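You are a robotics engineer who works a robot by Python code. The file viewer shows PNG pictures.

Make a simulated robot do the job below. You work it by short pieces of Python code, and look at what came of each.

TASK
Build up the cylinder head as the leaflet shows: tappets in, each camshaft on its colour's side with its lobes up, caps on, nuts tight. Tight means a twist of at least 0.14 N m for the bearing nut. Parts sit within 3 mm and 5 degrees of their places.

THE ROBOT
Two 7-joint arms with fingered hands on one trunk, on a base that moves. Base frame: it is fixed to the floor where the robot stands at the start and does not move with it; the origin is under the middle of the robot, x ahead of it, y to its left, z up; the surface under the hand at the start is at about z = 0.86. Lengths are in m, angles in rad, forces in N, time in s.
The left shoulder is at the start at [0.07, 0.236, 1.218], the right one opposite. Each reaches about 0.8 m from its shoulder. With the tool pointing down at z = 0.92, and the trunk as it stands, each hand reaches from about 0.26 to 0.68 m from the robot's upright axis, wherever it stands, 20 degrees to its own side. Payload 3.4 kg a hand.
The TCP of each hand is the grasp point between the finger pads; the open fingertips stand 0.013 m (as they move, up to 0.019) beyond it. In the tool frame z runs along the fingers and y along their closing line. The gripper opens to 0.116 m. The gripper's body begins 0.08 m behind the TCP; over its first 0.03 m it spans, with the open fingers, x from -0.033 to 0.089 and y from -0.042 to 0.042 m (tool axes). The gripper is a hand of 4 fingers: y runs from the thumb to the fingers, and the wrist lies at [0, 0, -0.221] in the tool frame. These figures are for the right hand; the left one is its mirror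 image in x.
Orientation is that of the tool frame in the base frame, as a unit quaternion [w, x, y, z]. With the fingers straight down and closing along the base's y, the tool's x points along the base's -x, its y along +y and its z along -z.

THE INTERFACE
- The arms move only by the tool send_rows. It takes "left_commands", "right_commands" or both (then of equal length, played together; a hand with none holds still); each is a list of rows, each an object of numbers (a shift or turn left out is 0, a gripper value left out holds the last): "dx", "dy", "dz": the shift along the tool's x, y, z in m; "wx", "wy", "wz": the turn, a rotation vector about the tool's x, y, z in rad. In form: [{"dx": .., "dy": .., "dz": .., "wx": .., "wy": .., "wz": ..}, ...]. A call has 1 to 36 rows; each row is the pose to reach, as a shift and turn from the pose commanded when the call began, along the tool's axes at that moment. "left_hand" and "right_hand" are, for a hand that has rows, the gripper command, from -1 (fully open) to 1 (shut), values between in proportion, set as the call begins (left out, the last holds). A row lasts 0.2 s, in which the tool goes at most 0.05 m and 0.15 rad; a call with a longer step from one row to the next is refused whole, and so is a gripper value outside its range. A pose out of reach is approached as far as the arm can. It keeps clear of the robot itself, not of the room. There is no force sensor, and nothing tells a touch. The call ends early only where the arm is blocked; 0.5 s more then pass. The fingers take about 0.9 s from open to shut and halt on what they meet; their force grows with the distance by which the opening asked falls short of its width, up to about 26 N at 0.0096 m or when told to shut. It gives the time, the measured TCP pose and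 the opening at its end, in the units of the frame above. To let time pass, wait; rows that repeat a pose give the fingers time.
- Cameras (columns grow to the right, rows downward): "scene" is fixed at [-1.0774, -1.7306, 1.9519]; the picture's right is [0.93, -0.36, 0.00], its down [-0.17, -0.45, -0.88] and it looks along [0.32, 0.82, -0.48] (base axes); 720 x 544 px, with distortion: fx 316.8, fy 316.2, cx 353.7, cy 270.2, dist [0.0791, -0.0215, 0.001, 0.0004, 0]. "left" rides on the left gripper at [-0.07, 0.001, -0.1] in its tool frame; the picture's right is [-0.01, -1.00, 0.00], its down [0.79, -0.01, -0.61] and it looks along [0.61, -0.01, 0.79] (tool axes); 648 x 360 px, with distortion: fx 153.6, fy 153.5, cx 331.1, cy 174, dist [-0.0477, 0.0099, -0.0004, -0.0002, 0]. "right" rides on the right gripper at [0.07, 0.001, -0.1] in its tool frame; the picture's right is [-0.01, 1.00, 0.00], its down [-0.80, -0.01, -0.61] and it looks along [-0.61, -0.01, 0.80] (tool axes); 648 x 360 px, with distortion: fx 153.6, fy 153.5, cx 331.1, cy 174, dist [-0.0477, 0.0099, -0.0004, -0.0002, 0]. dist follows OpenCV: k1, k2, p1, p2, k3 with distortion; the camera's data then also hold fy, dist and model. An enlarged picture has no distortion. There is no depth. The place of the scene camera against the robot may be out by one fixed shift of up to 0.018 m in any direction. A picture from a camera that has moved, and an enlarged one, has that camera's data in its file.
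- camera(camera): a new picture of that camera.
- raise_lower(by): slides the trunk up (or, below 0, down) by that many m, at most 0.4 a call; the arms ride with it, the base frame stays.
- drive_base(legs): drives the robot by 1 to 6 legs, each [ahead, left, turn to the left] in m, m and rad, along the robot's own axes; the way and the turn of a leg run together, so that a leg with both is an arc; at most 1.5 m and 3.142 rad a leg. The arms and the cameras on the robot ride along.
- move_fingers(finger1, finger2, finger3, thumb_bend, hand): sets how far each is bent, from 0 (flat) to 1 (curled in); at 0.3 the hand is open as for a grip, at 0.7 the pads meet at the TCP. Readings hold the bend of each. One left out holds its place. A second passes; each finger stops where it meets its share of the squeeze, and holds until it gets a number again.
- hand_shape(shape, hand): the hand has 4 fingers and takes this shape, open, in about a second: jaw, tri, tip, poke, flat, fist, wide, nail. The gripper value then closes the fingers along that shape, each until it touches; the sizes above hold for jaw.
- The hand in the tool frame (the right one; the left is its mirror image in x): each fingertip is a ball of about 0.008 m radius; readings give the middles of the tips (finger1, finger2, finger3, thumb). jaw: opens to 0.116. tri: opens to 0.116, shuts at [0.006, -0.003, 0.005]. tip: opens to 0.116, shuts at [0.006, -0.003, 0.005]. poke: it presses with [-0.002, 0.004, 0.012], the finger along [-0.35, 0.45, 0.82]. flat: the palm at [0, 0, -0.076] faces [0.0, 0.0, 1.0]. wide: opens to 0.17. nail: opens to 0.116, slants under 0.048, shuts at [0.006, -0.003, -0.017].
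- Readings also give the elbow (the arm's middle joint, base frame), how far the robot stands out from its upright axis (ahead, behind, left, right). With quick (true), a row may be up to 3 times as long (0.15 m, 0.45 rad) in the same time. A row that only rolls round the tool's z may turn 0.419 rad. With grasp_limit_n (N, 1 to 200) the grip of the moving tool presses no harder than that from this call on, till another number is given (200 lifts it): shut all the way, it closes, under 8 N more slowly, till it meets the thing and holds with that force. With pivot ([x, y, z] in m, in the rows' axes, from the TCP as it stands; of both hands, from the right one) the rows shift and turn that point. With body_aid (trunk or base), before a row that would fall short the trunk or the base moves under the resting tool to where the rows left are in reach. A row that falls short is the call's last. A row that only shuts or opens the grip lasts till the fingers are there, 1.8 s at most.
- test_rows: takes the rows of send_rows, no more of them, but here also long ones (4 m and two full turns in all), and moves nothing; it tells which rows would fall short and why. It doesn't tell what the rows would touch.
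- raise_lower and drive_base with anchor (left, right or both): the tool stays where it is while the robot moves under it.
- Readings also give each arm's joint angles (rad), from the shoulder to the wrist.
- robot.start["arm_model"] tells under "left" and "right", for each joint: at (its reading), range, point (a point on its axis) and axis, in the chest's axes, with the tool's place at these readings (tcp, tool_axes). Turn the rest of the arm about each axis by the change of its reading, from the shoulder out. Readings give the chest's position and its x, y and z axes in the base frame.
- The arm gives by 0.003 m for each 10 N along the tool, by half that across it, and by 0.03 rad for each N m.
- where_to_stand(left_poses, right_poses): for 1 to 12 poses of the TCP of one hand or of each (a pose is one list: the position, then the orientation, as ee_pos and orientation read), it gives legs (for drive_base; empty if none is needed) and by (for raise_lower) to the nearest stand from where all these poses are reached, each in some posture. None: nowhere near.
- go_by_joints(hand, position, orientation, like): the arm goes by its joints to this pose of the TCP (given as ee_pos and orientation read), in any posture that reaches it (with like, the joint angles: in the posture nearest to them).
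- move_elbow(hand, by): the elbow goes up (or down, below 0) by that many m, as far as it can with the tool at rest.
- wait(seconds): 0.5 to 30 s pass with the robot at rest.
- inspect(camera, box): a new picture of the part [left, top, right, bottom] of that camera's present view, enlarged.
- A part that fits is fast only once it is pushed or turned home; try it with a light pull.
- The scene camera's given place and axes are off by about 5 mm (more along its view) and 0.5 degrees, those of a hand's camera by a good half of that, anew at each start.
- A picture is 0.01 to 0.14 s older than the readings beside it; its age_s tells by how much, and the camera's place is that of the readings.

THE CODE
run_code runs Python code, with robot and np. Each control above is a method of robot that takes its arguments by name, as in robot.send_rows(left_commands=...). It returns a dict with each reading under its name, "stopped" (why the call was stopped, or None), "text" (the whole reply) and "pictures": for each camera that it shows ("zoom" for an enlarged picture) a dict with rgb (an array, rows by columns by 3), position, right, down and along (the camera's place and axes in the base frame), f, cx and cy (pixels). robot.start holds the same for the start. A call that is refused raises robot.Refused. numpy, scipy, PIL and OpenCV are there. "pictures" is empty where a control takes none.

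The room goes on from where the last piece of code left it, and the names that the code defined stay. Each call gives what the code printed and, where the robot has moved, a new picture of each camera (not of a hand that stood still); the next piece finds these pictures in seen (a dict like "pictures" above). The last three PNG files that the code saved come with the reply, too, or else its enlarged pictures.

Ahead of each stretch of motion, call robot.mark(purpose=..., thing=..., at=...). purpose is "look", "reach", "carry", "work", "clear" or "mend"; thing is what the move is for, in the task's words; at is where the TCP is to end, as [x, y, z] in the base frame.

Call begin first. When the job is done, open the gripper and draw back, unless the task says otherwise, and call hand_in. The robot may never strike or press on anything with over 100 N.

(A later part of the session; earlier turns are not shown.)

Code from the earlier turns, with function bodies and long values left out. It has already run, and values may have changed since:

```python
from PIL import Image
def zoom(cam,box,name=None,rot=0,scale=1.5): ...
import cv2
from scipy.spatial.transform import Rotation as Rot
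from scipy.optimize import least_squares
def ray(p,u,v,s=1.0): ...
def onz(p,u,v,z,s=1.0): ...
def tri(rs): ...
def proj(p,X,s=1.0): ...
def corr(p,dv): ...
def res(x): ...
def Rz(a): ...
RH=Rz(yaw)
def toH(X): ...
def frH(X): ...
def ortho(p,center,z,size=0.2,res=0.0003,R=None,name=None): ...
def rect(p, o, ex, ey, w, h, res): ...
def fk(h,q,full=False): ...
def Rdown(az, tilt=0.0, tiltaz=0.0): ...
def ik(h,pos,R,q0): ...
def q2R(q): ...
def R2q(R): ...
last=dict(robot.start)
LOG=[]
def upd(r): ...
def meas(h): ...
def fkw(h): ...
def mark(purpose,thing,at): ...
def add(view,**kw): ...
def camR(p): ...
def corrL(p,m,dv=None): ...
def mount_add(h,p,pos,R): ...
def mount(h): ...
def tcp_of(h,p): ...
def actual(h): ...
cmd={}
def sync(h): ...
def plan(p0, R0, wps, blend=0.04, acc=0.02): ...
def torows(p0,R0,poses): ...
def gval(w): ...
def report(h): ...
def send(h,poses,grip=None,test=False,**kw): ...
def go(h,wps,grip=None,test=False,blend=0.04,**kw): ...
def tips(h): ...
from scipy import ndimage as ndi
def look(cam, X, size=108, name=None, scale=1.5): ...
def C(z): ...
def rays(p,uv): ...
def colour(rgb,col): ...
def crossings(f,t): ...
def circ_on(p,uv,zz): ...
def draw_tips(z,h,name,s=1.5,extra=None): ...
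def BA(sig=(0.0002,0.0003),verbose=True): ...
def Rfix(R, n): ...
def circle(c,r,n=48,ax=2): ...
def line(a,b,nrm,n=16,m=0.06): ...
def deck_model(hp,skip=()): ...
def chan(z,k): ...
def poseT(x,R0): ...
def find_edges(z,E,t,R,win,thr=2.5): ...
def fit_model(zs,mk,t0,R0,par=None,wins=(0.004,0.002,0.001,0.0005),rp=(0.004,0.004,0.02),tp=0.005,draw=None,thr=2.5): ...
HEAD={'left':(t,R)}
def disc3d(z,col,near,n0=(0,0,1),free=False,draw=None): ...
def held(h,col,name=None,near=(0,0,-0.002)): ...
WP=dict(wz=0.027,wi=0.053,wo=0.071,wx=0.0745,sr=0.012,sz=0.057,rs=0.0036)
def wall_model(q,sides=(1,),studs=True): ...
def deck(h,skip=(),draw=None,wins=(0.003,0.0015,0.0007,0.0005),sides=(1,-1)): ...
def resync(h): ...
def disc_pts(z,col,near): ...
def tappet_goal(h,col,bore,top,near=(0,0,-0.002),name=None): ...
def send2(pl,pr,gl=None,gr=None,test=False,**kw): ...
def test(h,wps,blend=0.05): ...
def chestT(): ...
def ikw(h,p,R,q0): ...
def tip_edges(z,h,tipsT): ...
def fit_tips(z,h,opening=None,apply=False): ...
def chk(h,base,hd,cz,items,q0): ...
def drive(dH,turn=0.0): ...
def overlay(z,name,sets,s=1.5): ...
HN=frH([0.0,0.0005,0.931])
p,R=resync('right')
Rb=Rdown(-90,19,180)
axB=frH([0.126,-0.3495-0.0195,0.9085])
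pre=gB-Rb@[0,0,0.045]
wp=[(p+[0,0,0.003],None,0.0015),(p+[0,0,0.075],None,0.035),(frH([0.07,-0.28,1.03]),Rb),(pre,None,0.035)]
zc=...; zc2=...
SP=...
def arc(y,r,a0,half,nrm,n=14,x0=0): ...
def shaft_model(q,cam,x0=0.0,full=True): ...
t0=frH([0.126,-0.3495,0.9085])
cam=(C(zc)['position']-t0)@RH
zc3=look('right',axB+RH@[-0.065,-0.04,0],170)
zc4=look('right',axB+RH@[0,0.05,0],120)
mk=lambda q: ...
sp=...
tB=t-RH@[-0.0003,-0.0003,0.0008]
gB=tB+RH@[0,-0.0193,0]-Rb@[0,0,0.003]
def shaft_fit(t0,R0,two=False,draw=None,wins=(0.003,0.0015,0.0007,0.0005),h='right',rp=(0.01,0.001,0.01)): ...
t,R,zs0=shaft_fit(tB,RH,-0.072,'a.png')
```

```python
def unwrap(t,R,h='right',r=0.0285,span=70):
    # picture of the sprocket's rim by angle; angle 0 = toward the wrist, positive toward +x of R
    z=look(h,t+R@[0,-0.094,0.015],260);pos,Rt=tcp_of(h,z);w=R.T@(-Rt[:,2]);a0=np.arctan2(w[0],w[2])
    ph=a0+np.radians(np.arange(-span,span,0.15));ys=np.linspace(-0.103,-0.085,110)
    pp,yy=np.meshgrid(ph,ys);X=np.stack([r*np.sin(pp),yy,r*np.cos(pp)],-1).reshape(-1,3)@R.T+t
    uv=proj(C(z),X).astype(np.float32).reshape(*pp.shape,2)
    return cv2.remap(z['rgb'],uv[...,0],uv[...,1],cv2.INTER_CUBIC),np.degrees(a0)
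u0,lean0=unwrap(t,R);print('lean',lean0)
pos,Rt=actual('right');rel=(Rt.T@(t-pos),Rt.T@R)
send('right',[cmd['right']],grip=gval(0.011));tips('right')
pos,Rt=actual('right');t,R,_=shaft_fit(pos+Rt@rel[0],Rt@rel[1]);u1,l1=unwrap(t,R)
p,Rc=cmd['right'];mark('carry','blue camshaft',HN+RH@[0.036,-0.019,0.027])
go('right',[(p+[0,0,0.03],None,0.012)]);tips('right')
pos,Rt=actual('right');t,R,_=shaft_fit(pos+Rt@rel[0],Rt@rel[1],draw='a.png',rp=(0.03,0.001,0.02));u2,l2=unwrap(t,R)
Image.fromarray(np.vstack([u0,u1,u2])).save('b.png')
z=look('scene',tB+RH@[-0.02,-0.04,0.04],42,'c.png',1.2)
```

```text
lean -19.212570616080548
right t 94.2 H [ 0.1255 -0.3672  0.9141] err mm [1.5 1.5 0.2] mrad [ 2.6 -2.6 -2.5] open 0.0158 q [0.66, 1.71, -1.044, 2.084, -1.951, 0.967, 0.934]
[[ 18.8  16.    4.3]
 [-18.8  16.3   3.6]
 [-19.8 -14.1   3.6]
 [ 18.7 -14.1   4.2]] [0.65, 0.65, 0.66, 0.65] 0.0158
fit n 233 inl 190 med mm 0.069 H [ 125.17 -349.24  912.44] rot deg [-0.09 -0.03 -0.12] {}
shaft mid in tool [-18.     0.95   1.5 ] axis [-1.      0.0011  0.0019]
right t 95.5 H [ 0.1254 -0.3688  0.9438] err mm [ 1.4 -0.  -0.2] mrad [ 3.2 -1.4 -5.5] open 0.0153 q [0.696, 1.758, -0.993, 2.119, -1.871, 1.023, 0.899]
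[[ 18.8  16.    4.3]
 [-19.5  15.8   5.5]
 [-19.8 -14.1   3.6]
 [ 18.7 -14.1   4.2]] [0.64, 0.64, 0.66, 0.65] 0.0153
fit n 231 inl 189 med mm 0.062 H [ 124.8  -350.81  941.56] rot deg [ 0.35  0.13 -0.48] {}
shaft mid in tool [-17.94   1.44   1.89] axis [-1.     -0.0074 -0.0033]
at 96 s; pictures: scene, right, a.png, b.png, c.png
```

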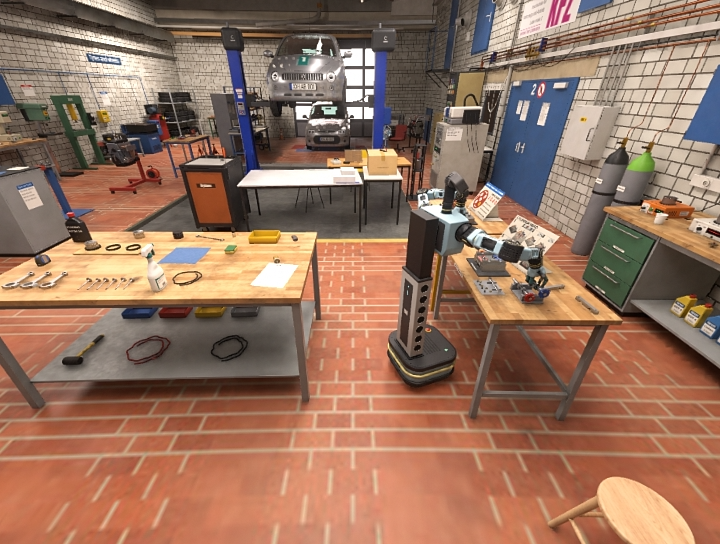

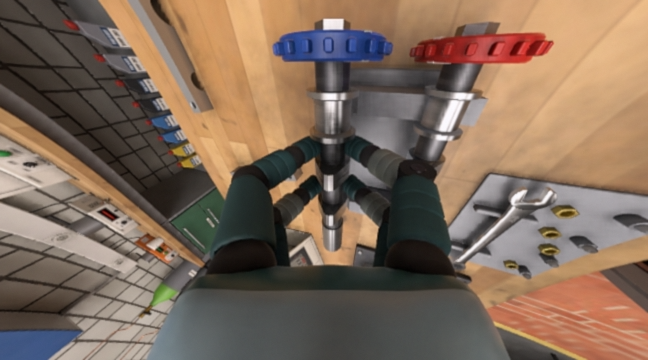

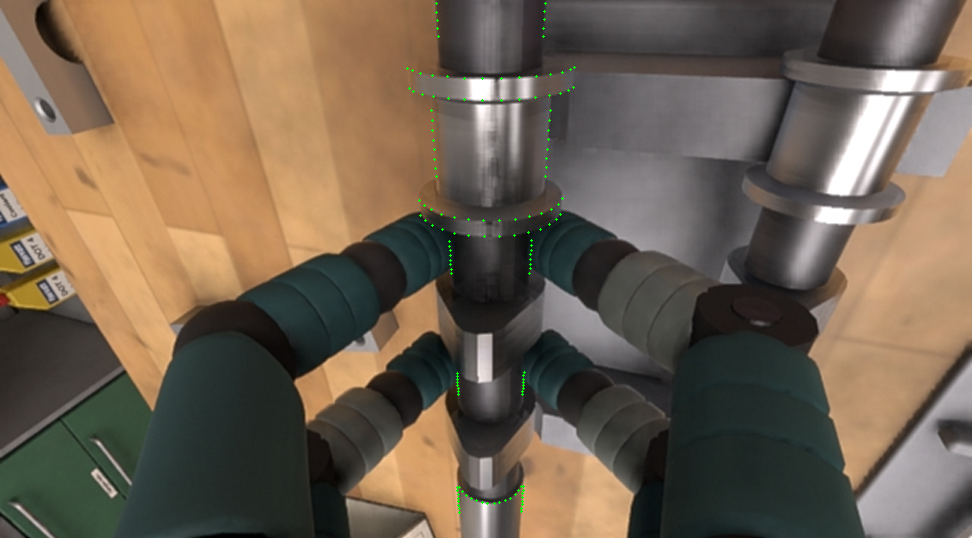

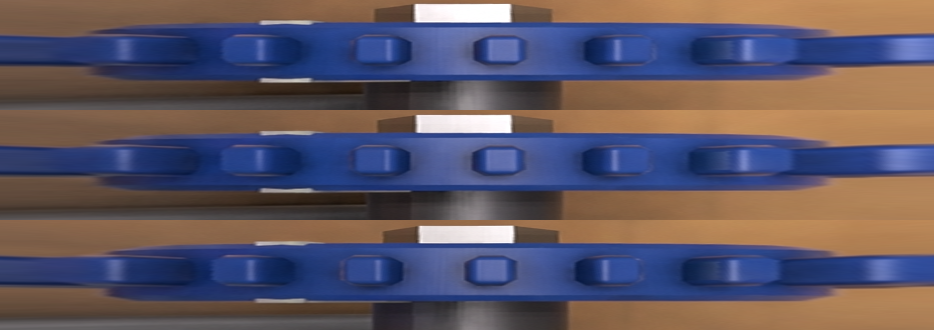

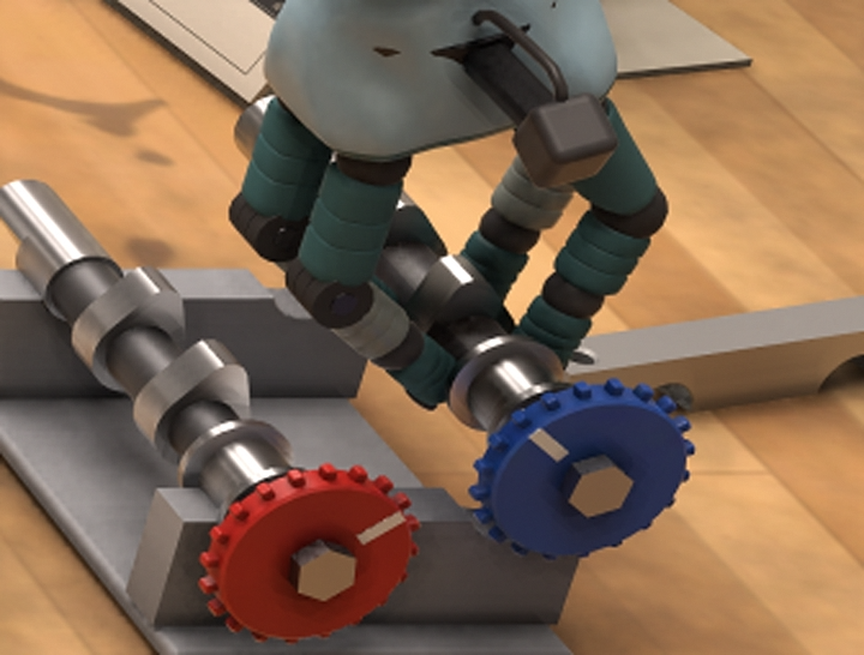

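```python
def tooth(u):
    # angle (deg) of the tooth nearest the middle, from the mirror symmetry of its outline
    a=ndi.gaussian_filter(u[25:75].astype(float).mean(2),1);g=np.abs(np.gradient(a,axis=1))+np.abs(np.gradient(a,axis=0));g=np.sqrt(g)
    n=u.shape[1];sc=[];cs=np.arange(n//2-70,n//2+70)
    for c in cs:
        w=g[:,c-34:c+35];sc.append((w*w[:,::-1]).sum())
    c=cs[np.argmax(sc)];return (c-70/0.15)*0.15
print([round(tooth(u),2) for u in(u0,u1,u2)],lean0,l1,l2)
markH=tooth(u2)-36   # mark relative to the wrist direction
def shaft_goal(t,R,roll,x0,lift):
    # hand pose that lays the held shaft (pose t,R; mark at `roll` deg in R) on the saddles, `lift` above them
    th,Rh=HEAD['right'];pos,Rt=actual('right');Rs=R@Rot.from_rotvec([0,np.radians(roll),0]).as_matrix()
    d=Rh.T@(t-th)-[x0,0,WP['wz']];e=np.degrees(Rot.from_matrix(Rh.T@Rs).as_rotvec())
    print('shaft off mm',np.round(d*1000,2),'pitch,roll,yaw deg',np.round(e,2))
    dR=Rh@Rs.T;return th+Rh@[x0,0,WP['wz']+lift]+dR@(pos-t),dR@Rt,d,e
HEAD['right']=(HN.copy(),RH.copy());sync('right');pos,Rt=cmd['right'];rel=(Rt.T@(t-pos),Rt.T@R)
pg,Rg,d,e=shaft_goal(t,R,l2+markH,0.036,0.024)
wp=[(pos+RH@[-0.005,0.01,0.08],Rdown(-90,5,180)),(pg+RH@[0.01,-0.10,0.06],Rg,0.045,0.10),(pg+[0,0,0.055],None,0.035),(pg,None,0.018)]
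if test('right',wp+[(pg-[0,0,0.024],None)],0.04):
    go('right',wp);tips('right')
    pos,Rt=actual('right');t,R,zs=shaft_fit(pos+Rt@rel[0],Rt@rel[1],draw='a.png',rp=(0.03,0.001,0.02));u3,l3=unwrap(t,R)
    print(tooth(u3),l3);deck('right',skip='ABCD',draw='b.png',wins=(0.005,0.003,0.0015,0.0007,0.0005))
    pg,Rg,d,e=shaft_goal(t,R,l3+tooth(u3)-36,0.036,0.0)
```

```text
[np.float64(4.4), np.float64(4.7), np.float64(3.5)] -19.212570616080548 -19.177587798552658 -19.347531565013128
shaft off mm [  88.8  -351.31  -13.7 ] pitch,roll,yaw deg [  0.17 -51.58  -0.83]
17 every row is in reach
right t 99.4 H [ 0.0368 -0.0151  0.9778] err mm [-1.6  2.3 -2.2] mrad [-4.   0.7 -1.1] open 0.0099 q [1.435, 0.424, -1.511, 1.206, -1.169, 1.759, 1.182]
[[ 18.7  11.2   3.8]
 [-19.1  10.7   3.4]
 [-18.8 -11.9   3.5]
 [ 18.4 -12.8   4.7]] [0.68, 0.68, 0.67, 0.66] 0.0099
fit n 88 inl 41 med mm 0.216 H [ 33.5    4.01 972.89] rot deg [-0.5  -0.19 -0.27] {}
shaft mid in tool [-19.1   -0.02   5.83] axis [-0.9999 -0.0158  0.0015]
-10.450000000000003 -19.15469820734982
fit n 773 inl 561 med mm 0.082 H [  0.02  -0.29 929.3 ] rot deg [-0.09  0.34 -0.06] {}
shaft off mm [-2.79  4.27 19.53] pitch,roll,yaw deg [ -0.68 -14.27  -0.21]
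at 100 s; pictures: scene, right, a.png, b.png
```

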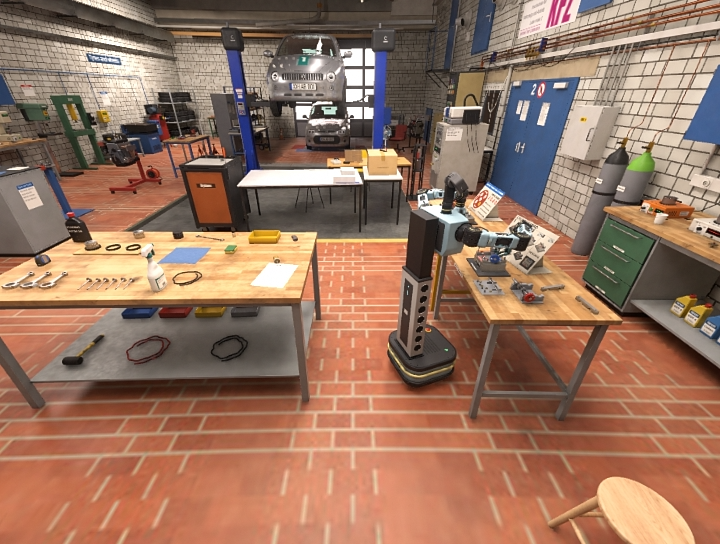

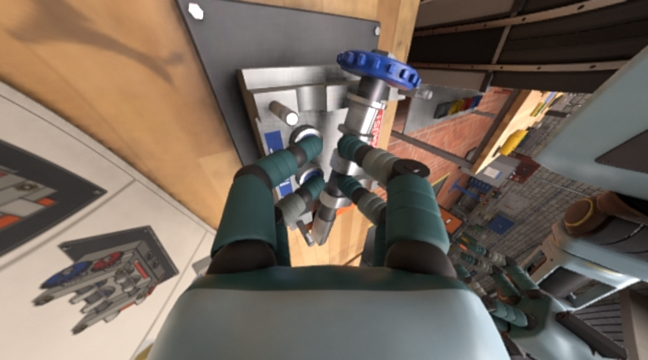

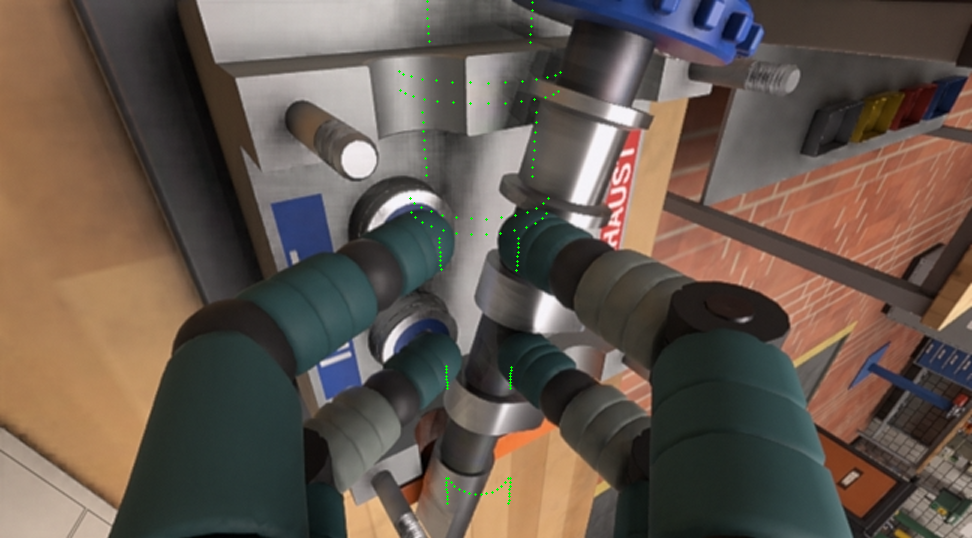

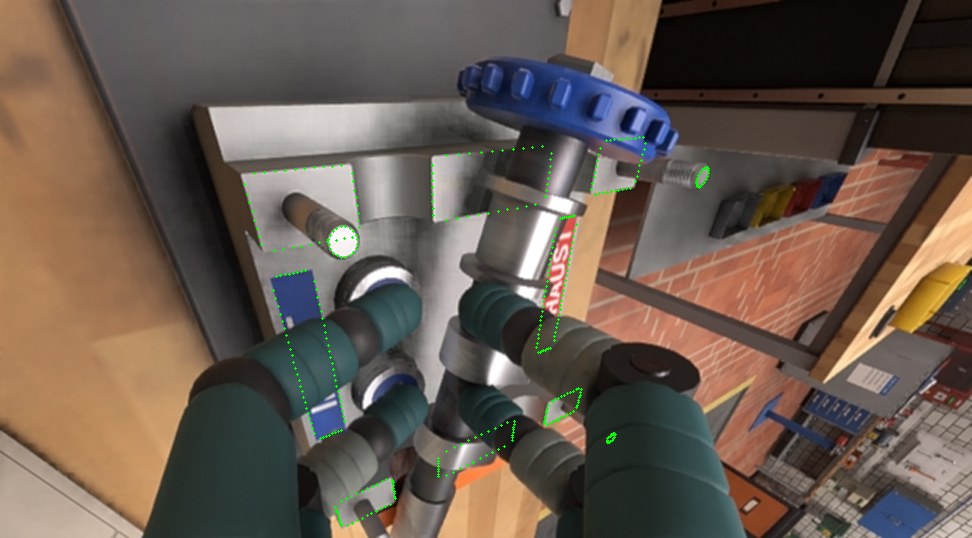

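```python
z1=look('scene',HN+[0,0,0.04],44,'a.png',1.4)
z2=look('left',HN+[0,0,0.03],90,'b.png')
z3=look('right',HN+RH@[0.015,0,0.035],260,'c.png',2)
print(LOG[-1]['text'])
```

```text
time_s: 99.4
left_ee_pos: [0.4114, 0.0327, 1.0972]
left_orientation: [-0.002, -0.565, 0.825, -0.003]
left_opening: 0.0498
left_shape: tri
left_bend: [0.53, 0.53, 0.53, 0.53]
left_fingertips: [[-0.0194, 0.0329, 0.0029], [0.0192, 0.0324, 0.0048], [0.0189, -0.0332, 0.0046], [-0.0184, -0.0325, 0.0055]]
left_joint angles: [1.822, 1.203, -1.442, 2.347, -1.248, 1.754, 0.813]
left_elbow: [0.2721, 0.297, 1.2505]
right_ee_pos: [0.5349, -0.2708, 0.9808]
right_orientation: [-0.159, -0.546, 0.79, 0.23]
right_opening: 0.0099
right_shape: jaw
right_bend: [0.68, 0.68, 0.67, 0.66]
right_fingertips: [[0.0187, 0.0112, 0.0038], [-0.0191, 0.0107, 0.0034], [-0.0188, -0.0119, 0.0035], [0.0184, -0.0128, 0.0047]]
right_joint angles: [1.435, 0.424, -1.511, 1.206, -1.169, 1.759, 1.182]
right_elbow: [0.4089, -0.5062, 1.1843]
right joints allow a turn about the tool's z of: [1.92, -4.189]
trunk travel left (down, up): [-0.726, 0.214]
robot x, y, heading: [0.0807, -0.1851, 0.002]
stands out: [0.629, 0.263, 0.545, 0.389]
chest position: [0.0836, -0.1821, 1.2192]
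chest axes: [[1.0, 0.0002, -0.0032], [-0.0002, 1.0, -0.0007], [0.0032, 0.0007, 1.0]]
at 100 s; pictures: a.png, b.png, c.png
```

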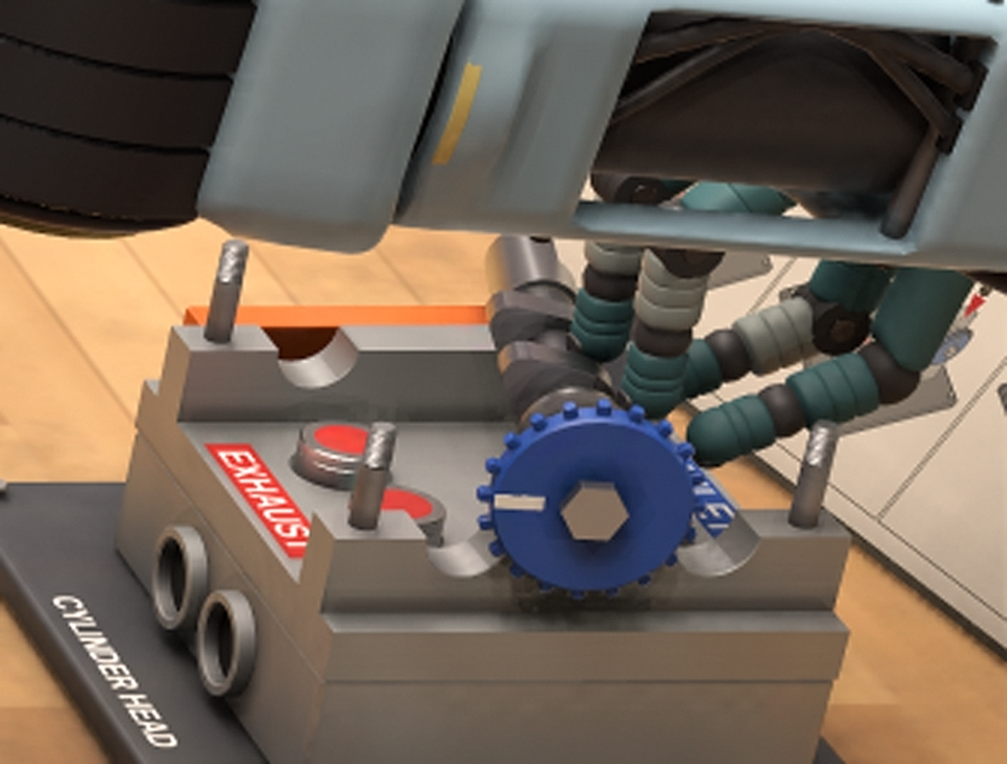

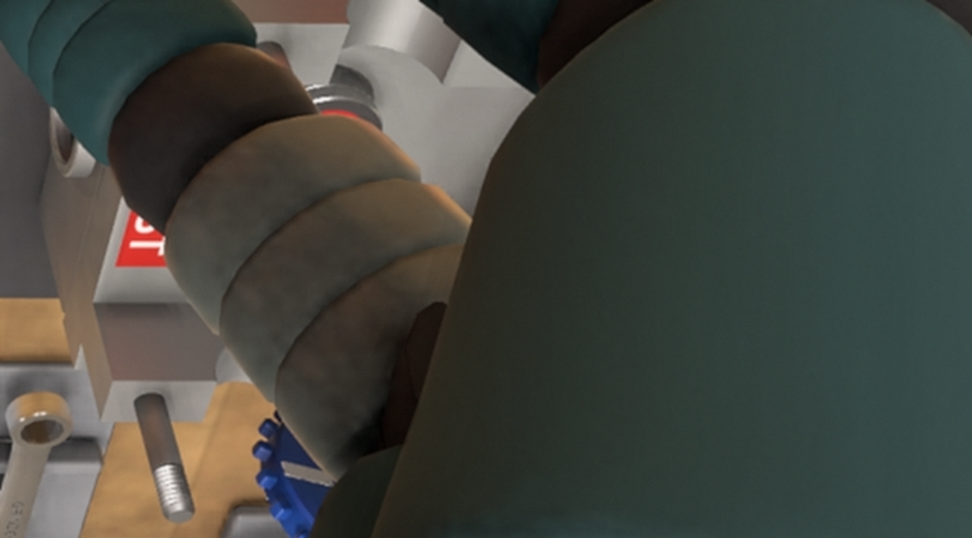

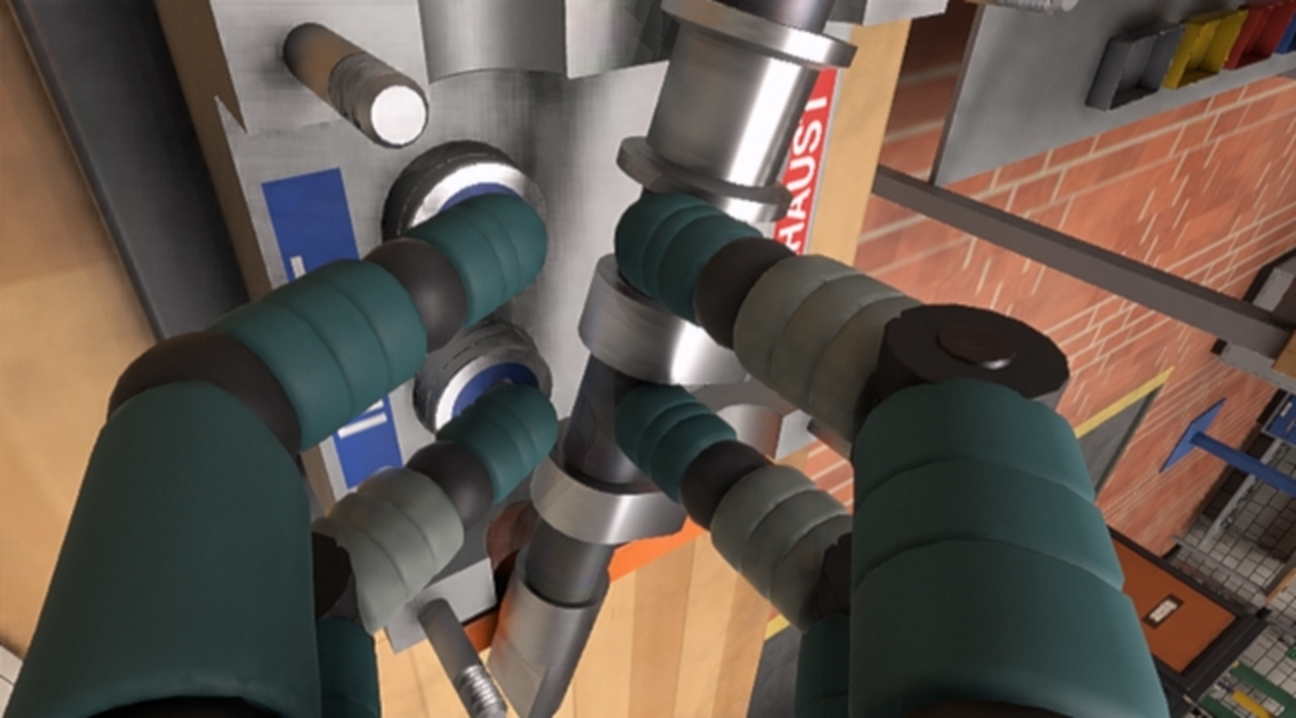

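```python
th,Rh=HEAD['right']
best=None
for x0,yw in((0.011,-10),(0.008,-10),(0.014,-10),(0.011,-13),(0.011,-7)):
    t,R,zs=shaft_fit(th+Rh@[x0,0.002,0.0363],Rh@Rz(np.radians(yw)),wins=(0.005,0.003,0.0015,0.0007,0.0005),rp=(0.03,0.001,0.1))
t,R,zs=shaft_fit(th+Rh@[0.011,0.002,0.0363],Rh@Rz(np.radians(-10)),wins=(0.005,0.003,0.0015,0.0007,0.0005),rp=(0.03,0.001,0.1),draw='a.png')
print('in head',Rh.T@(t-th)*1000,np.degrees(Rot.from_matrix(Rh.T@R).as_rotvec()))
z1['cam']='scene'
g=rect(C(z1),HN+RH@(Rh.T@(t+R@[0,-0.099,0]-th)),R[:,0],R[:,2],0.08,0.08,0.00016);Image.fromarray(g).save('b.png')
```

```text
fit n 166 inl 72 med mm 0.22 H [ 23.76  -6.49 975.56] rot deg [-8.44 -3.26  5.77] {}
shaft mid in tool [-8.65  9.66  8.88] axis [-0.9868 -0.1462  0.0702]
fit n 168 inl 60 med mm 0.328 H [  7.5    1.48 965.73] rot deg [-2.21 -0.85  1.21] {}
shaft mid in tool [-16.75  18.06  25.86] axis [-0.9864 -0.1542 -0.0568]
fit n 160 inl 57 med mm 0.308 H [ 17.99   0.85 966.15] rot deg [-2.32 -0.89  1.59] {}
shaft mid in tool [-16.05   9.44  19.86] axis [-0.9874 -0.1496 -0.0517]
fit n 165 inl 66 med mm 0.285 H [ 18.31  -1.75 968.76] rot deg [-2.83 -1.09 -2.22] {}
shaft mid in tool [-13.45  10.58  17.51] axis [-0.9618 -0.2509 -0.109 ]
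fit n 162 inl 67 med mm 0.279 H [  9.65   1.86 965.77] rot deg [0.19 0.07 1.84] {}
shaft mid in tool [-17.12  16.27  24.66] axis [-0.9952 -0.0799 -0.0557]
fit n 163 inl 74 med mm 0.239 H [ 23.73  -6.45 975.46] rot deg [-8.39 -3.24  5.7 ] {}
shaft mid in tool [-8.69  9.63  8.97] axis [-0.9868 -0.1468  0.0688]
in head [23.4441 -6.2117 46.2893] [-8.1035 -3.9747 -4.3383]
at 100 s; pictures: a.png, b.png
```

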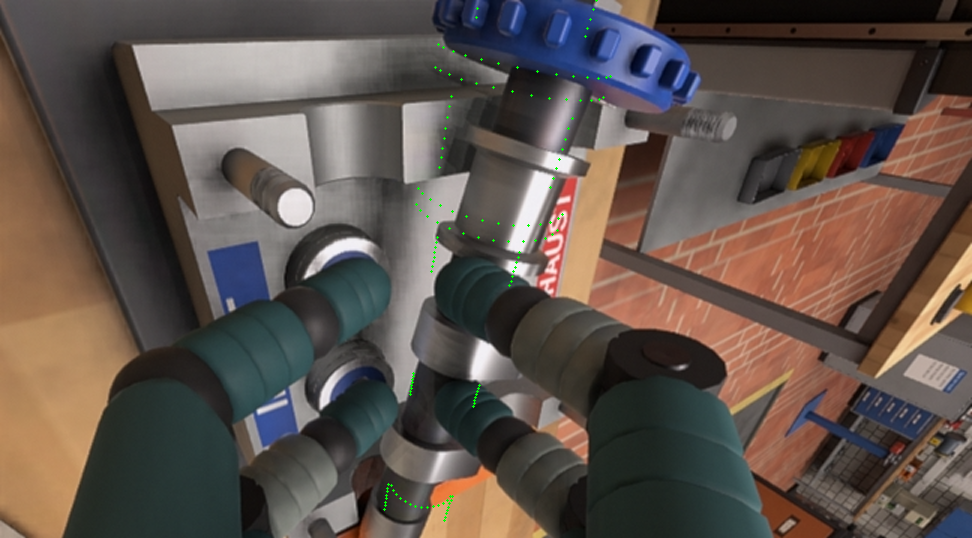

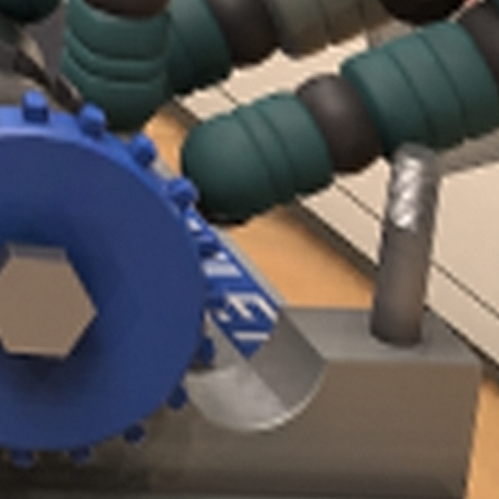

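```python
za_=zs[0]
sil=[(za_,(468,132),1.5,-0.0745,0.01614),(za_,(590,168),1.5,-0.0745,0.01614),(za_,(438,232),1.5,-0.0495,0.01614),(za_,(546,265),1.5,-0.0495,0.01614),(z3,(519,592),2,0.0515,0.0119),(z3,(608,590),2,0.0515,0.0119)]
def f(x):
    t_,R_=poseT(np.r_[x[:3],x[3],0,x[4]]*1.0,np.eye(3));t_=th+Rh@t_;R_=Rh@R_;r=[]
    for z,uv,s,y,rr in sil:
        o,d=ray(C(z),*uv,s);c=t_+R_@[0,y,0];k=((c-o)@R_[:,1])/(d@R_[:,1]);r.append(np.linalg.norm(np.cross(c-o,d))-rr)
    for i in(0,2,4):
        z,uv,s,y,rr=sil[i];m=(np.array(uv)+sil[i+1][1])/2;o,d=ray(C(z),*m,s);r+=list(np.cross(t_+R_@[0,y,0]-o,d)*0.5)
    return np.array(r)
s=least_squares(f,[0.011,0,0.036,0,-0.17],x_scale=[1e-3]*3+[0.01]*2);print(s.x,np.abs(s.fun).max())
t0,R0=poseT(np.r_[s.x[:3],s.x[3],0,s.x[4]],np.eye(3))
t,R,zs=shaft_fit(th+Rh@t0,Rh@R0,wins=(0.002,0.0015,0.0007,0.0005),rp=(0.03,0.001,0.03),draw='a.png')
print('in head',Rh.T@(t-th)*1000,np.degrees(Rot.from_matrix(Rh.T@R).as_rotvec()))
for y in(-0.062,0.062): print(Rh.T@(t+R@[0,y,0]-th)*1000)
g=rect(C(z1),HN+RH@(Rh.T@(t+R@[0,-0.099,0]-th)),R[:,0],R[:,2],0.08,0.08,0.00016);Image.fromarray(g).save('b.png')
```

```text
[ 0.0182  0.0115  0.0363 -0.0187 -0.3215] 0.0009604627124349518
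fit n 257 inl 211 med mm 0.087 H [ 19.09   9.88 965.47] rot deg [-3.49 -1.35  2.62] {}
shaft mid in tool [-25.08   8.12  19.8 ] axis [-0.9573 -0.274  -0.092 ]
in head [18.841  10.1314 36.2918] [ -4.3194  -1.9271 -15.8302]
[  1.8694 -49.3436  40.6152]
[35.8127 69.6064 31.9684]
at 100 s; pictures: a.png, b.png
```

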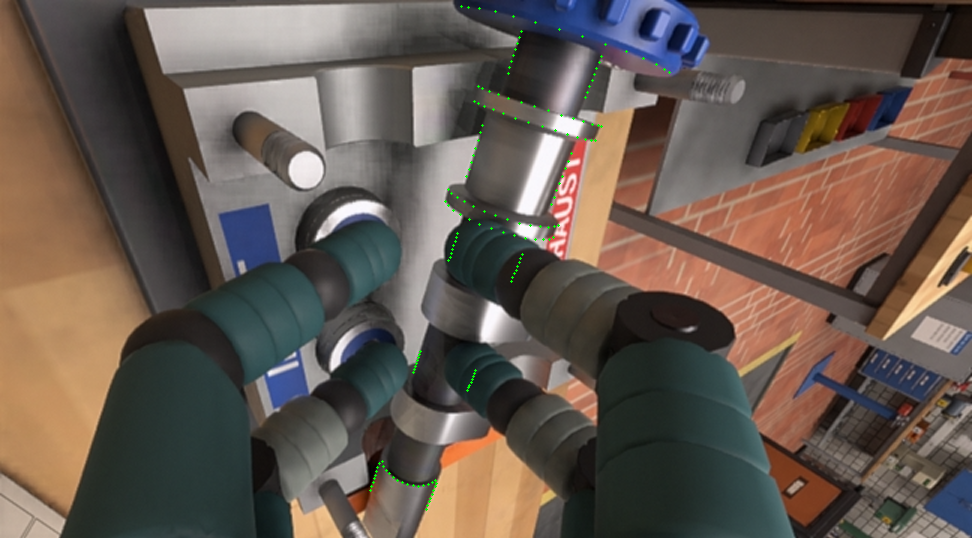

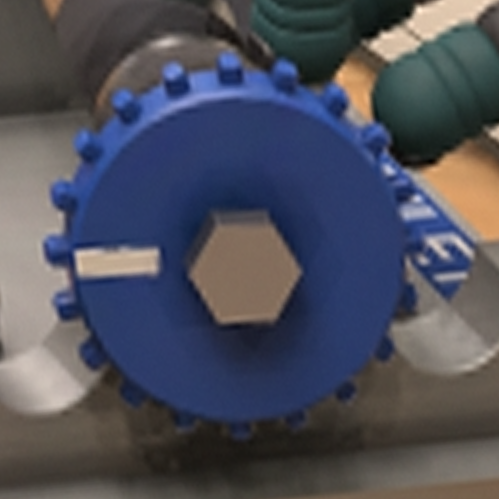

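```python
tS=HN+RH@(Rh.T@(t-th));RS=RH@Rh.T@R
p,Rc=resync('right')
def grasp_on(tS,RS,lean,delta,s=-0.0193):
    Rg=RS@Rot.from_rotvec([0,np.radians(lean),0]).as_matrix()@RH.T@Rdown(-90)
    return tS+RS@[0,s,0]-Rg@[0,0,0.0045-delta],Rg
for lean in(-50,-45,-40):
    g,Rg=grasp_on(tS,RS,lean,0.006)
    wp=[(p+RH@[0.008,0,0.03],None,0.02),(g-Rg@[0,0,0.035]+[0,0,0.01],Rg,0.04),(g,None,0.01)]
    print(lean,end=' ');test('right',wp,0.02)
    print(ikw('right',g,Rg,last['right_joint angles']))
```

```text
-50 18 every row is in reach
(array([ 1.6288,  0.1039, -1.9843,  1.9286, -2.1743,  1.9401,  2.4535]), np.float64(4.810883396134066e-06))
-45 18 every row is in reach
(array([ 1.6362,  0.1526, -1.9442,  1.9398, -2.1299,  1.8893,  2.4166]), np.float64(1.7383874516711843e-05))
-40 17 every row is in reach
(array([ 1.611 ,  0.2102, -1.882 ,  1.9451, -2.1085,  1.8634,  2.3611]), np.float64(4.586257688616843e-06))
at 100 s; pictures: scene
```

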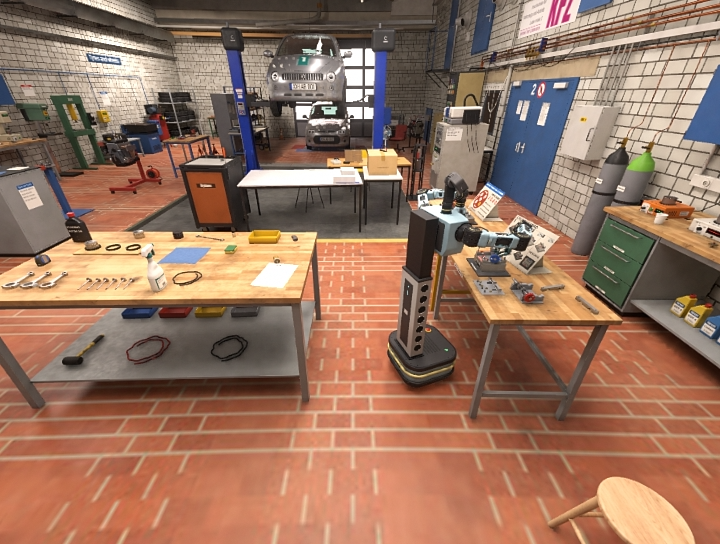

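```python
g,Rg=grasp_on(tS,RS,-47,0.006);mark('mend','blue camshaft',g)
go('right',[(p+RH@[0.010,0,0.02],None,0.015)])
p1=cmd['right'][0]
go('right',[(p1+RH@[-0.02,0,0.012],Rdown(-98,8,180),0.03),(g-Rg@[0,0,0.032]+[0,0,0.006],Rg,0.03)],grip=gval(0.034),blend=0.015)
HEAD['right']=(HN.copy(),RH.copy());deck('right',skip='ABCD',draw='b.png',wins=(0.004,0.002,0.001,0.0005));th,Rh=HEAD['right']
t,R,zs=shaft_fit(th+Rh@RH.T@(tS-HN),Rh@RH.T@RS,wins=(0.003,0.0015,0.0007,0.0005),rp=(0.03,0.001,0.03),draw='a.png')
print('in head',Rh.T@(t-th)*1000,np.degrees(Rot.from_matrix(Rh.T@R).as_rotvec()))
```

```text
right t 101.7 H [ 0.047  -0.0164  0.9997] err mm [ 0.6 -2.1 -0.1] mrad [-1.5  3.7 -0.1] open 0.0109 q [1.468, 0.41, -1.497, 1.161, -1.155, 1.805, 1.168]
right t 104.9 H [-0.0075 -0.0025  0.9953] err mm [ 0.8 -2.3  0.9] mrad [1.9 3.  6.6] open 0.0329 q [1.887, 0.002, -2.039, 1.972, -1.88, 1.78, 2.548]
fit n 549 inl 395 med mm 0.077 H [ -2.28   0.63 930.99] rot deg [ 0.16 -0.    0.03] {}
fit n 306 inl 218 med mm 0.097 H [ 14.48  10.89 966.88] rot deg [ 0.35  0.14 -1.14] {}
shaft mid in tool [-20.71   9.05  31.05] axis [-0.9996 -0.0221  0.015 ]
in head [16.7608 10.3585 35.8593] [ -4.0105  -1.7054 -16.967 ]
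at 105 s; pictures: scene, right, b.png, a.png
```

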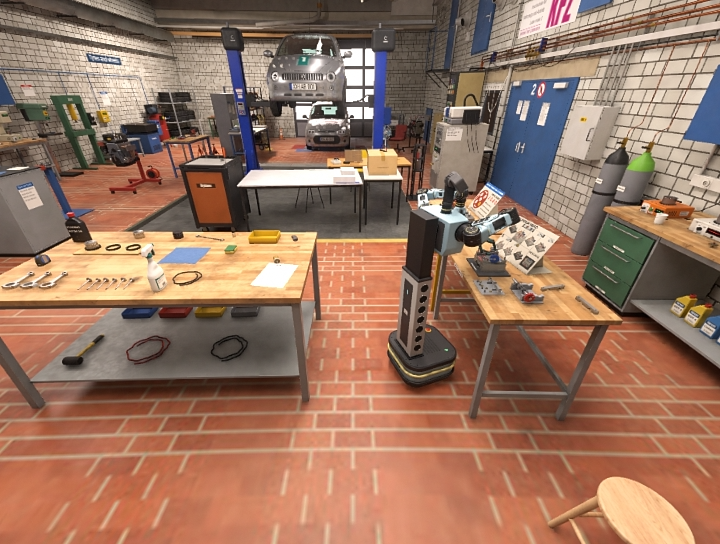

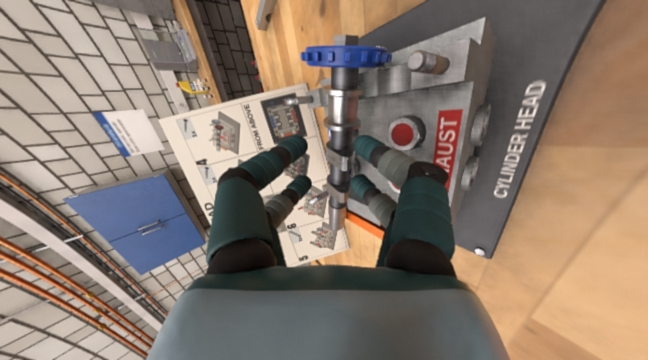

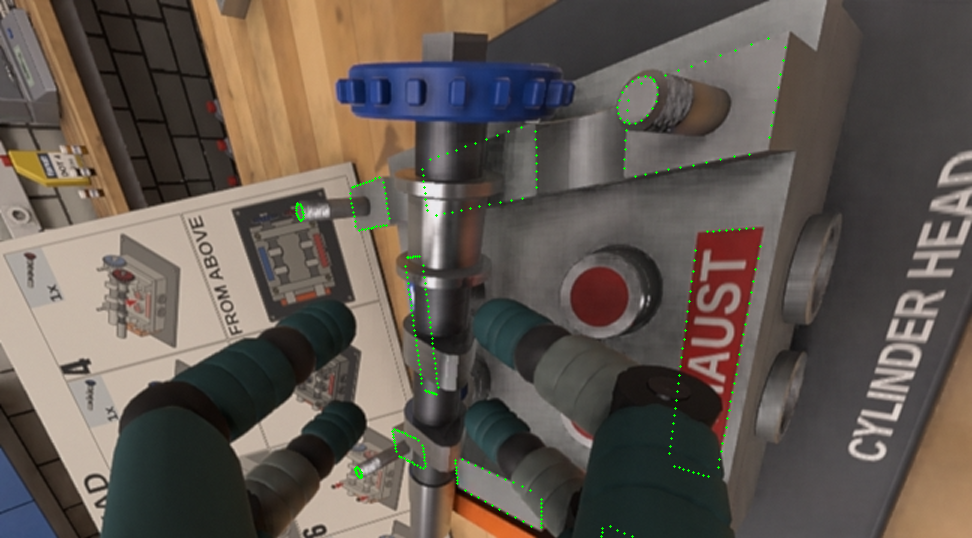

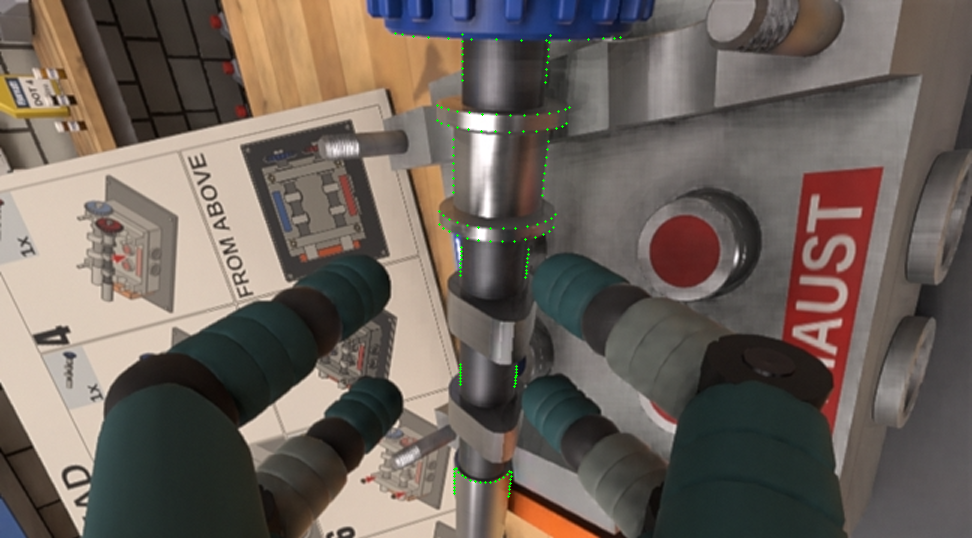

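```python
sync('right');g,Rg=grasp_on(t,R,-45,0.006)
go('right',[(g-Rg@[0,0,0.018],Rg,0.012),(g,None,0.008)],blend=0.005)
t,R,zs=shaft_fit(t,R,wins=(0.003,0.0015,0.0007,0.0005),rp=(0.03,0.001,0.03),draw='a.png')
pos,Rt=actual('right');o=Rt.T@(t-pos);rel=(o,Rt.T@R)
if abs(o[0]+0.0193)<0.002 and abs(o[1])<0.003 and -0.004<o[2]<0.0005:
    send('right',[cmd['right']],grip=gval(0.008));tips('right')
    pos,Rt=actual('right');t,R,zs=shaft_fit(pos+Rt@rel[0],Rt@rel[1],rp=(0.03,0.001,0.03),draw='a.png')
    u,l=unwrap(t,R);print(tooth(u),l);Image.fromarray(u).save('b.png')
z1=look('scene',HN+[0,0,0.04],44,'c.png',1.2)
```

```text
right t 106.4 H [ 0.0083 -0.0089  0.9665] err mm [-1.5 -1.  -0.6] mrad [-1.8  1.   0.6] open 0.0329 q [1.836, 0.035, -2.096, 1.932, -1.927, 1.71, 2.541]
fit n 259 inl 179 med mm 0.099 H [ 13.51  10.12 967.34] rot deg [-0.03 -0.01 -0.14] {}
shaft mid in tool [-19.64  -1.13  -1.88] axis [-1.     -0.0032  0.0012]
right t 107.6 H [ 0.0107 -0.0084  0.9647] err mm [ 0.8 -0.4 -2.4] mrad [-0.3  1.  -9.7] open 0.018 q [1.831, 0.031, -2.096, 1.923, -1.923, 1.714, 2.546]
[[ 18.2  13.5   3.1]
 [-20.1  13.3   4.1]
 [-18.3 -13.8   3.3]
 [ 19.5 -13.2   3.4]] [0.67, 0.67, 0.66, 0.64] 0.018
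fit n 241 inl 184 med mm 0.08 H [ 13.32  11.5  966.78] rot deg [-0.02 -0.01 -1.15] {}
shaft mid in tool [-19.55  -0.09  -4.82] axis [-0.9997 -0.0166  0.0161]
10.399999999999997 -45.01704064624147
at 108 s; pictures: scene, right, a.png, b.png, c.png
```

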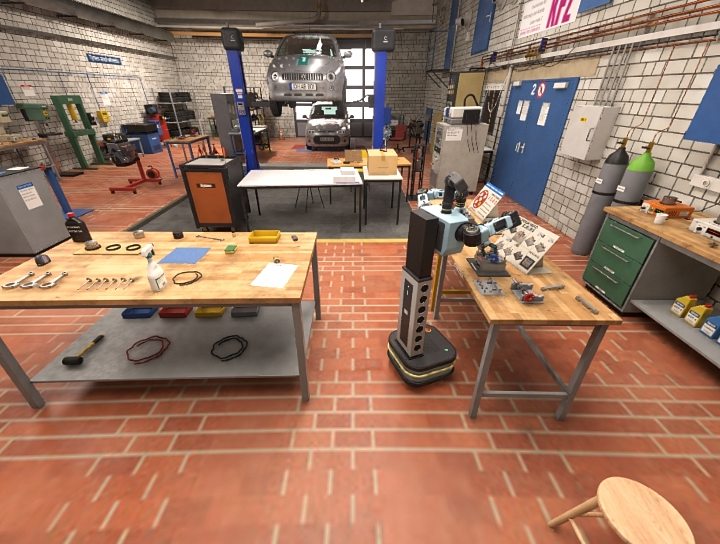

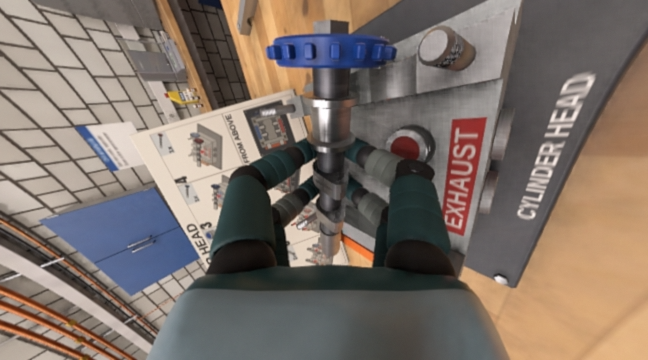

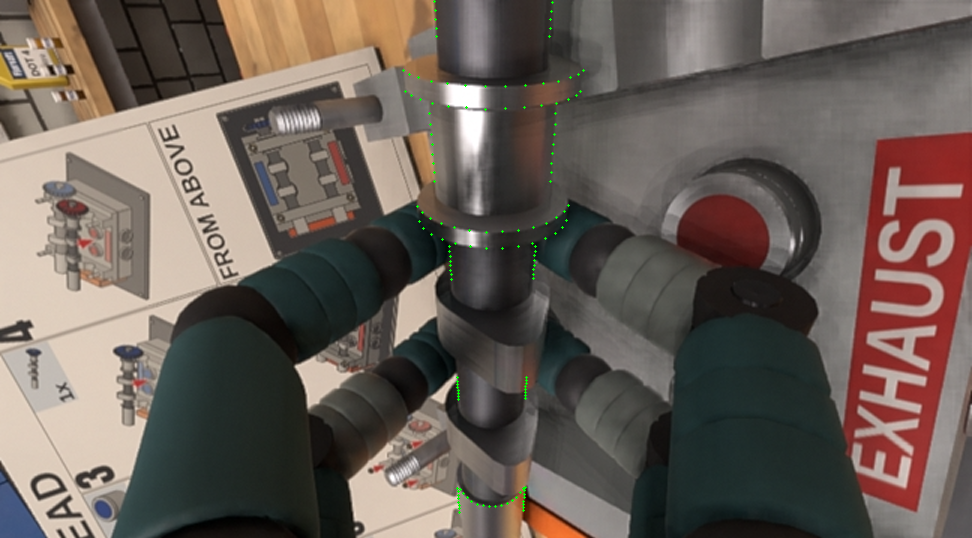

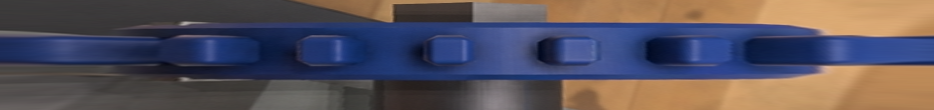

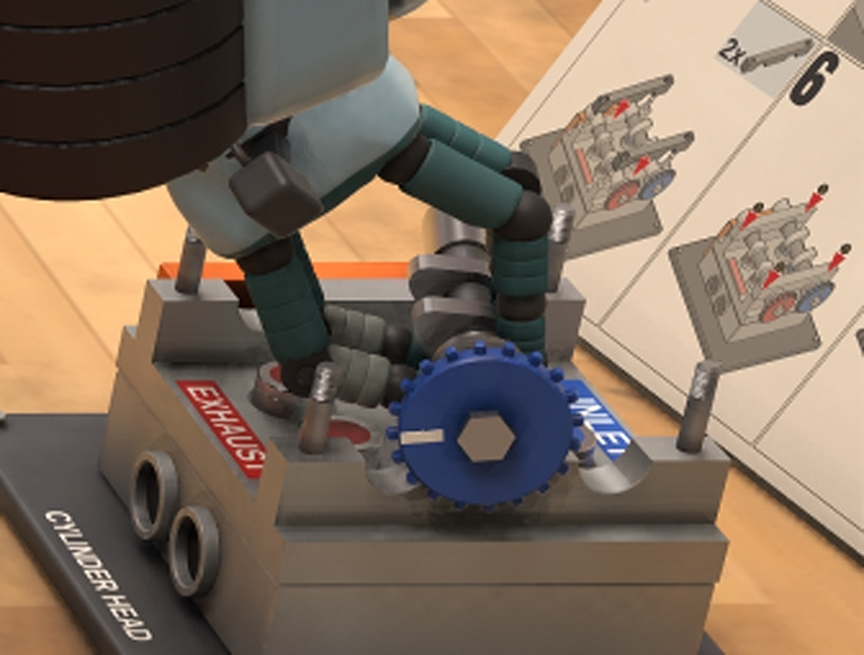

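```python
def gmag(u):
    a=ndi.gaussian_filter(u[28:72].astype(float).mean(2),1);return np.sqrt(np.hypot(*np.gradient(a))).astype(np.float32)
TPL=gmag(u0)[:,500-45:500+46]
def tooth(u):
    g=gmag(u);r=cv2.matchTemplate(g,TPL,cv2.TM_CCOEFF_NORMED)[0];r=r+cv2.matchTemplate(g,TPL[:,::-1].copy(),cv2.TM_CCOEFF_NORMED)[0]
    c=np.arange(len(r))+45;m=np.abs(c-466.7)<75;return float((c[m][np.argmax(r[m])]-466.7)*0.15)
print([round(tooth(v),2) for v in(u0,u1,u2,u)])
def near18(a,guess): return a+18*round((guess-a)/18)
mk_rel=near18(tooth(u),-57)
HEAD['right']=(HN.copy(),RH.copy());deck('right',skip='ABCD',wins=(0.004,0.002,0.001,0.0005))
sync('right');pos,Rt=cmd['right'];rel=(Rt.T@(t-pos),Rt.T@R)
pg,Rg,d,e=shaft_goal(t,R,l-17,0.036,0.016)
wp=[(pos+[0,0,0.014],None,0.01),(pg+[0,0,0.006],Rg,0.02,0.12),(pg,None,0.008)]
if test('right',wp+[(pg-[0,0,0.016],None)],0.006):
    mark('carry','blue camshaft',pg-[0,0,0.016]);go('right',wp,blend=0.006);tips('right')
    pos,Rt=actual('right');t,R,zs=shaft_fit(pos+Rt@rel[0],Rt@rel[1],draw='a.png',wins=(0.005,0.003,0.0015,0.0007,0.0005),rp=(0.03,0.001,0.03));u,l=unwrap(t,R)
    mk_rel=near18(tooth(u),mk_rel);print('mark in hand',mk_rel);deck('right',skip='ABCD',draw='b.png',wins=(0.004,0.002,0.001,0.0005))
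    _=shaft_goal(t,R,l+mk_rel,0.036,0.0)
```

```text
[5.0, 4.7, 3.5, -2.65]
fit n 465 inl 358 med mm 0.07 H [ -1.69   0.66 930.71] rot deg [ 0.15 -0.08 -0.  ] {}
shaft off mm [-20.94  10.93  11.77] pitch,roll,yaw deg [-13.81 -62.99 -14.81]
15 every row is in reach
right t 111.0 H [ 0.0315 -0.0183  0.967 ] err mm [-1.5  0.6  1.1] mrad [1.3 2.9 4.4] open 0.0181 q [1.62, 0.541, -1.754, 1.552, -1.23, 1.459, 1.312]
[[ 18.2  13.5   3.1]
 [-18.8  12.2   4.6]
 [-18.6 -12.8   2.6]
 [ 19.7 -12.4   2.4]] [0.67, 0.67, 0.67, 0.64] 0.0181
fit n 234 inl 186 med mm 0.083 H [ 33.05   0.82 973.48] rot deg [1.14 0.44 0.02] {}
shaft mid in tool [-19.22   0.02  -6.24] axis [-0.9999 -0.0106 -0.0029]
mark in hand -57.105
fit n 585 inl 502 med mm 0.067 H [ -0.44   0.5  931.18] rot deg [-0.17  0.41  0.02] {}
shaft off mm [-2.76  0.3  18.23] pitch,roll,yaw deg [  1.42 -40.34  -0.25]
at 111 s; pictures: scene, right, a.png, b.png
```

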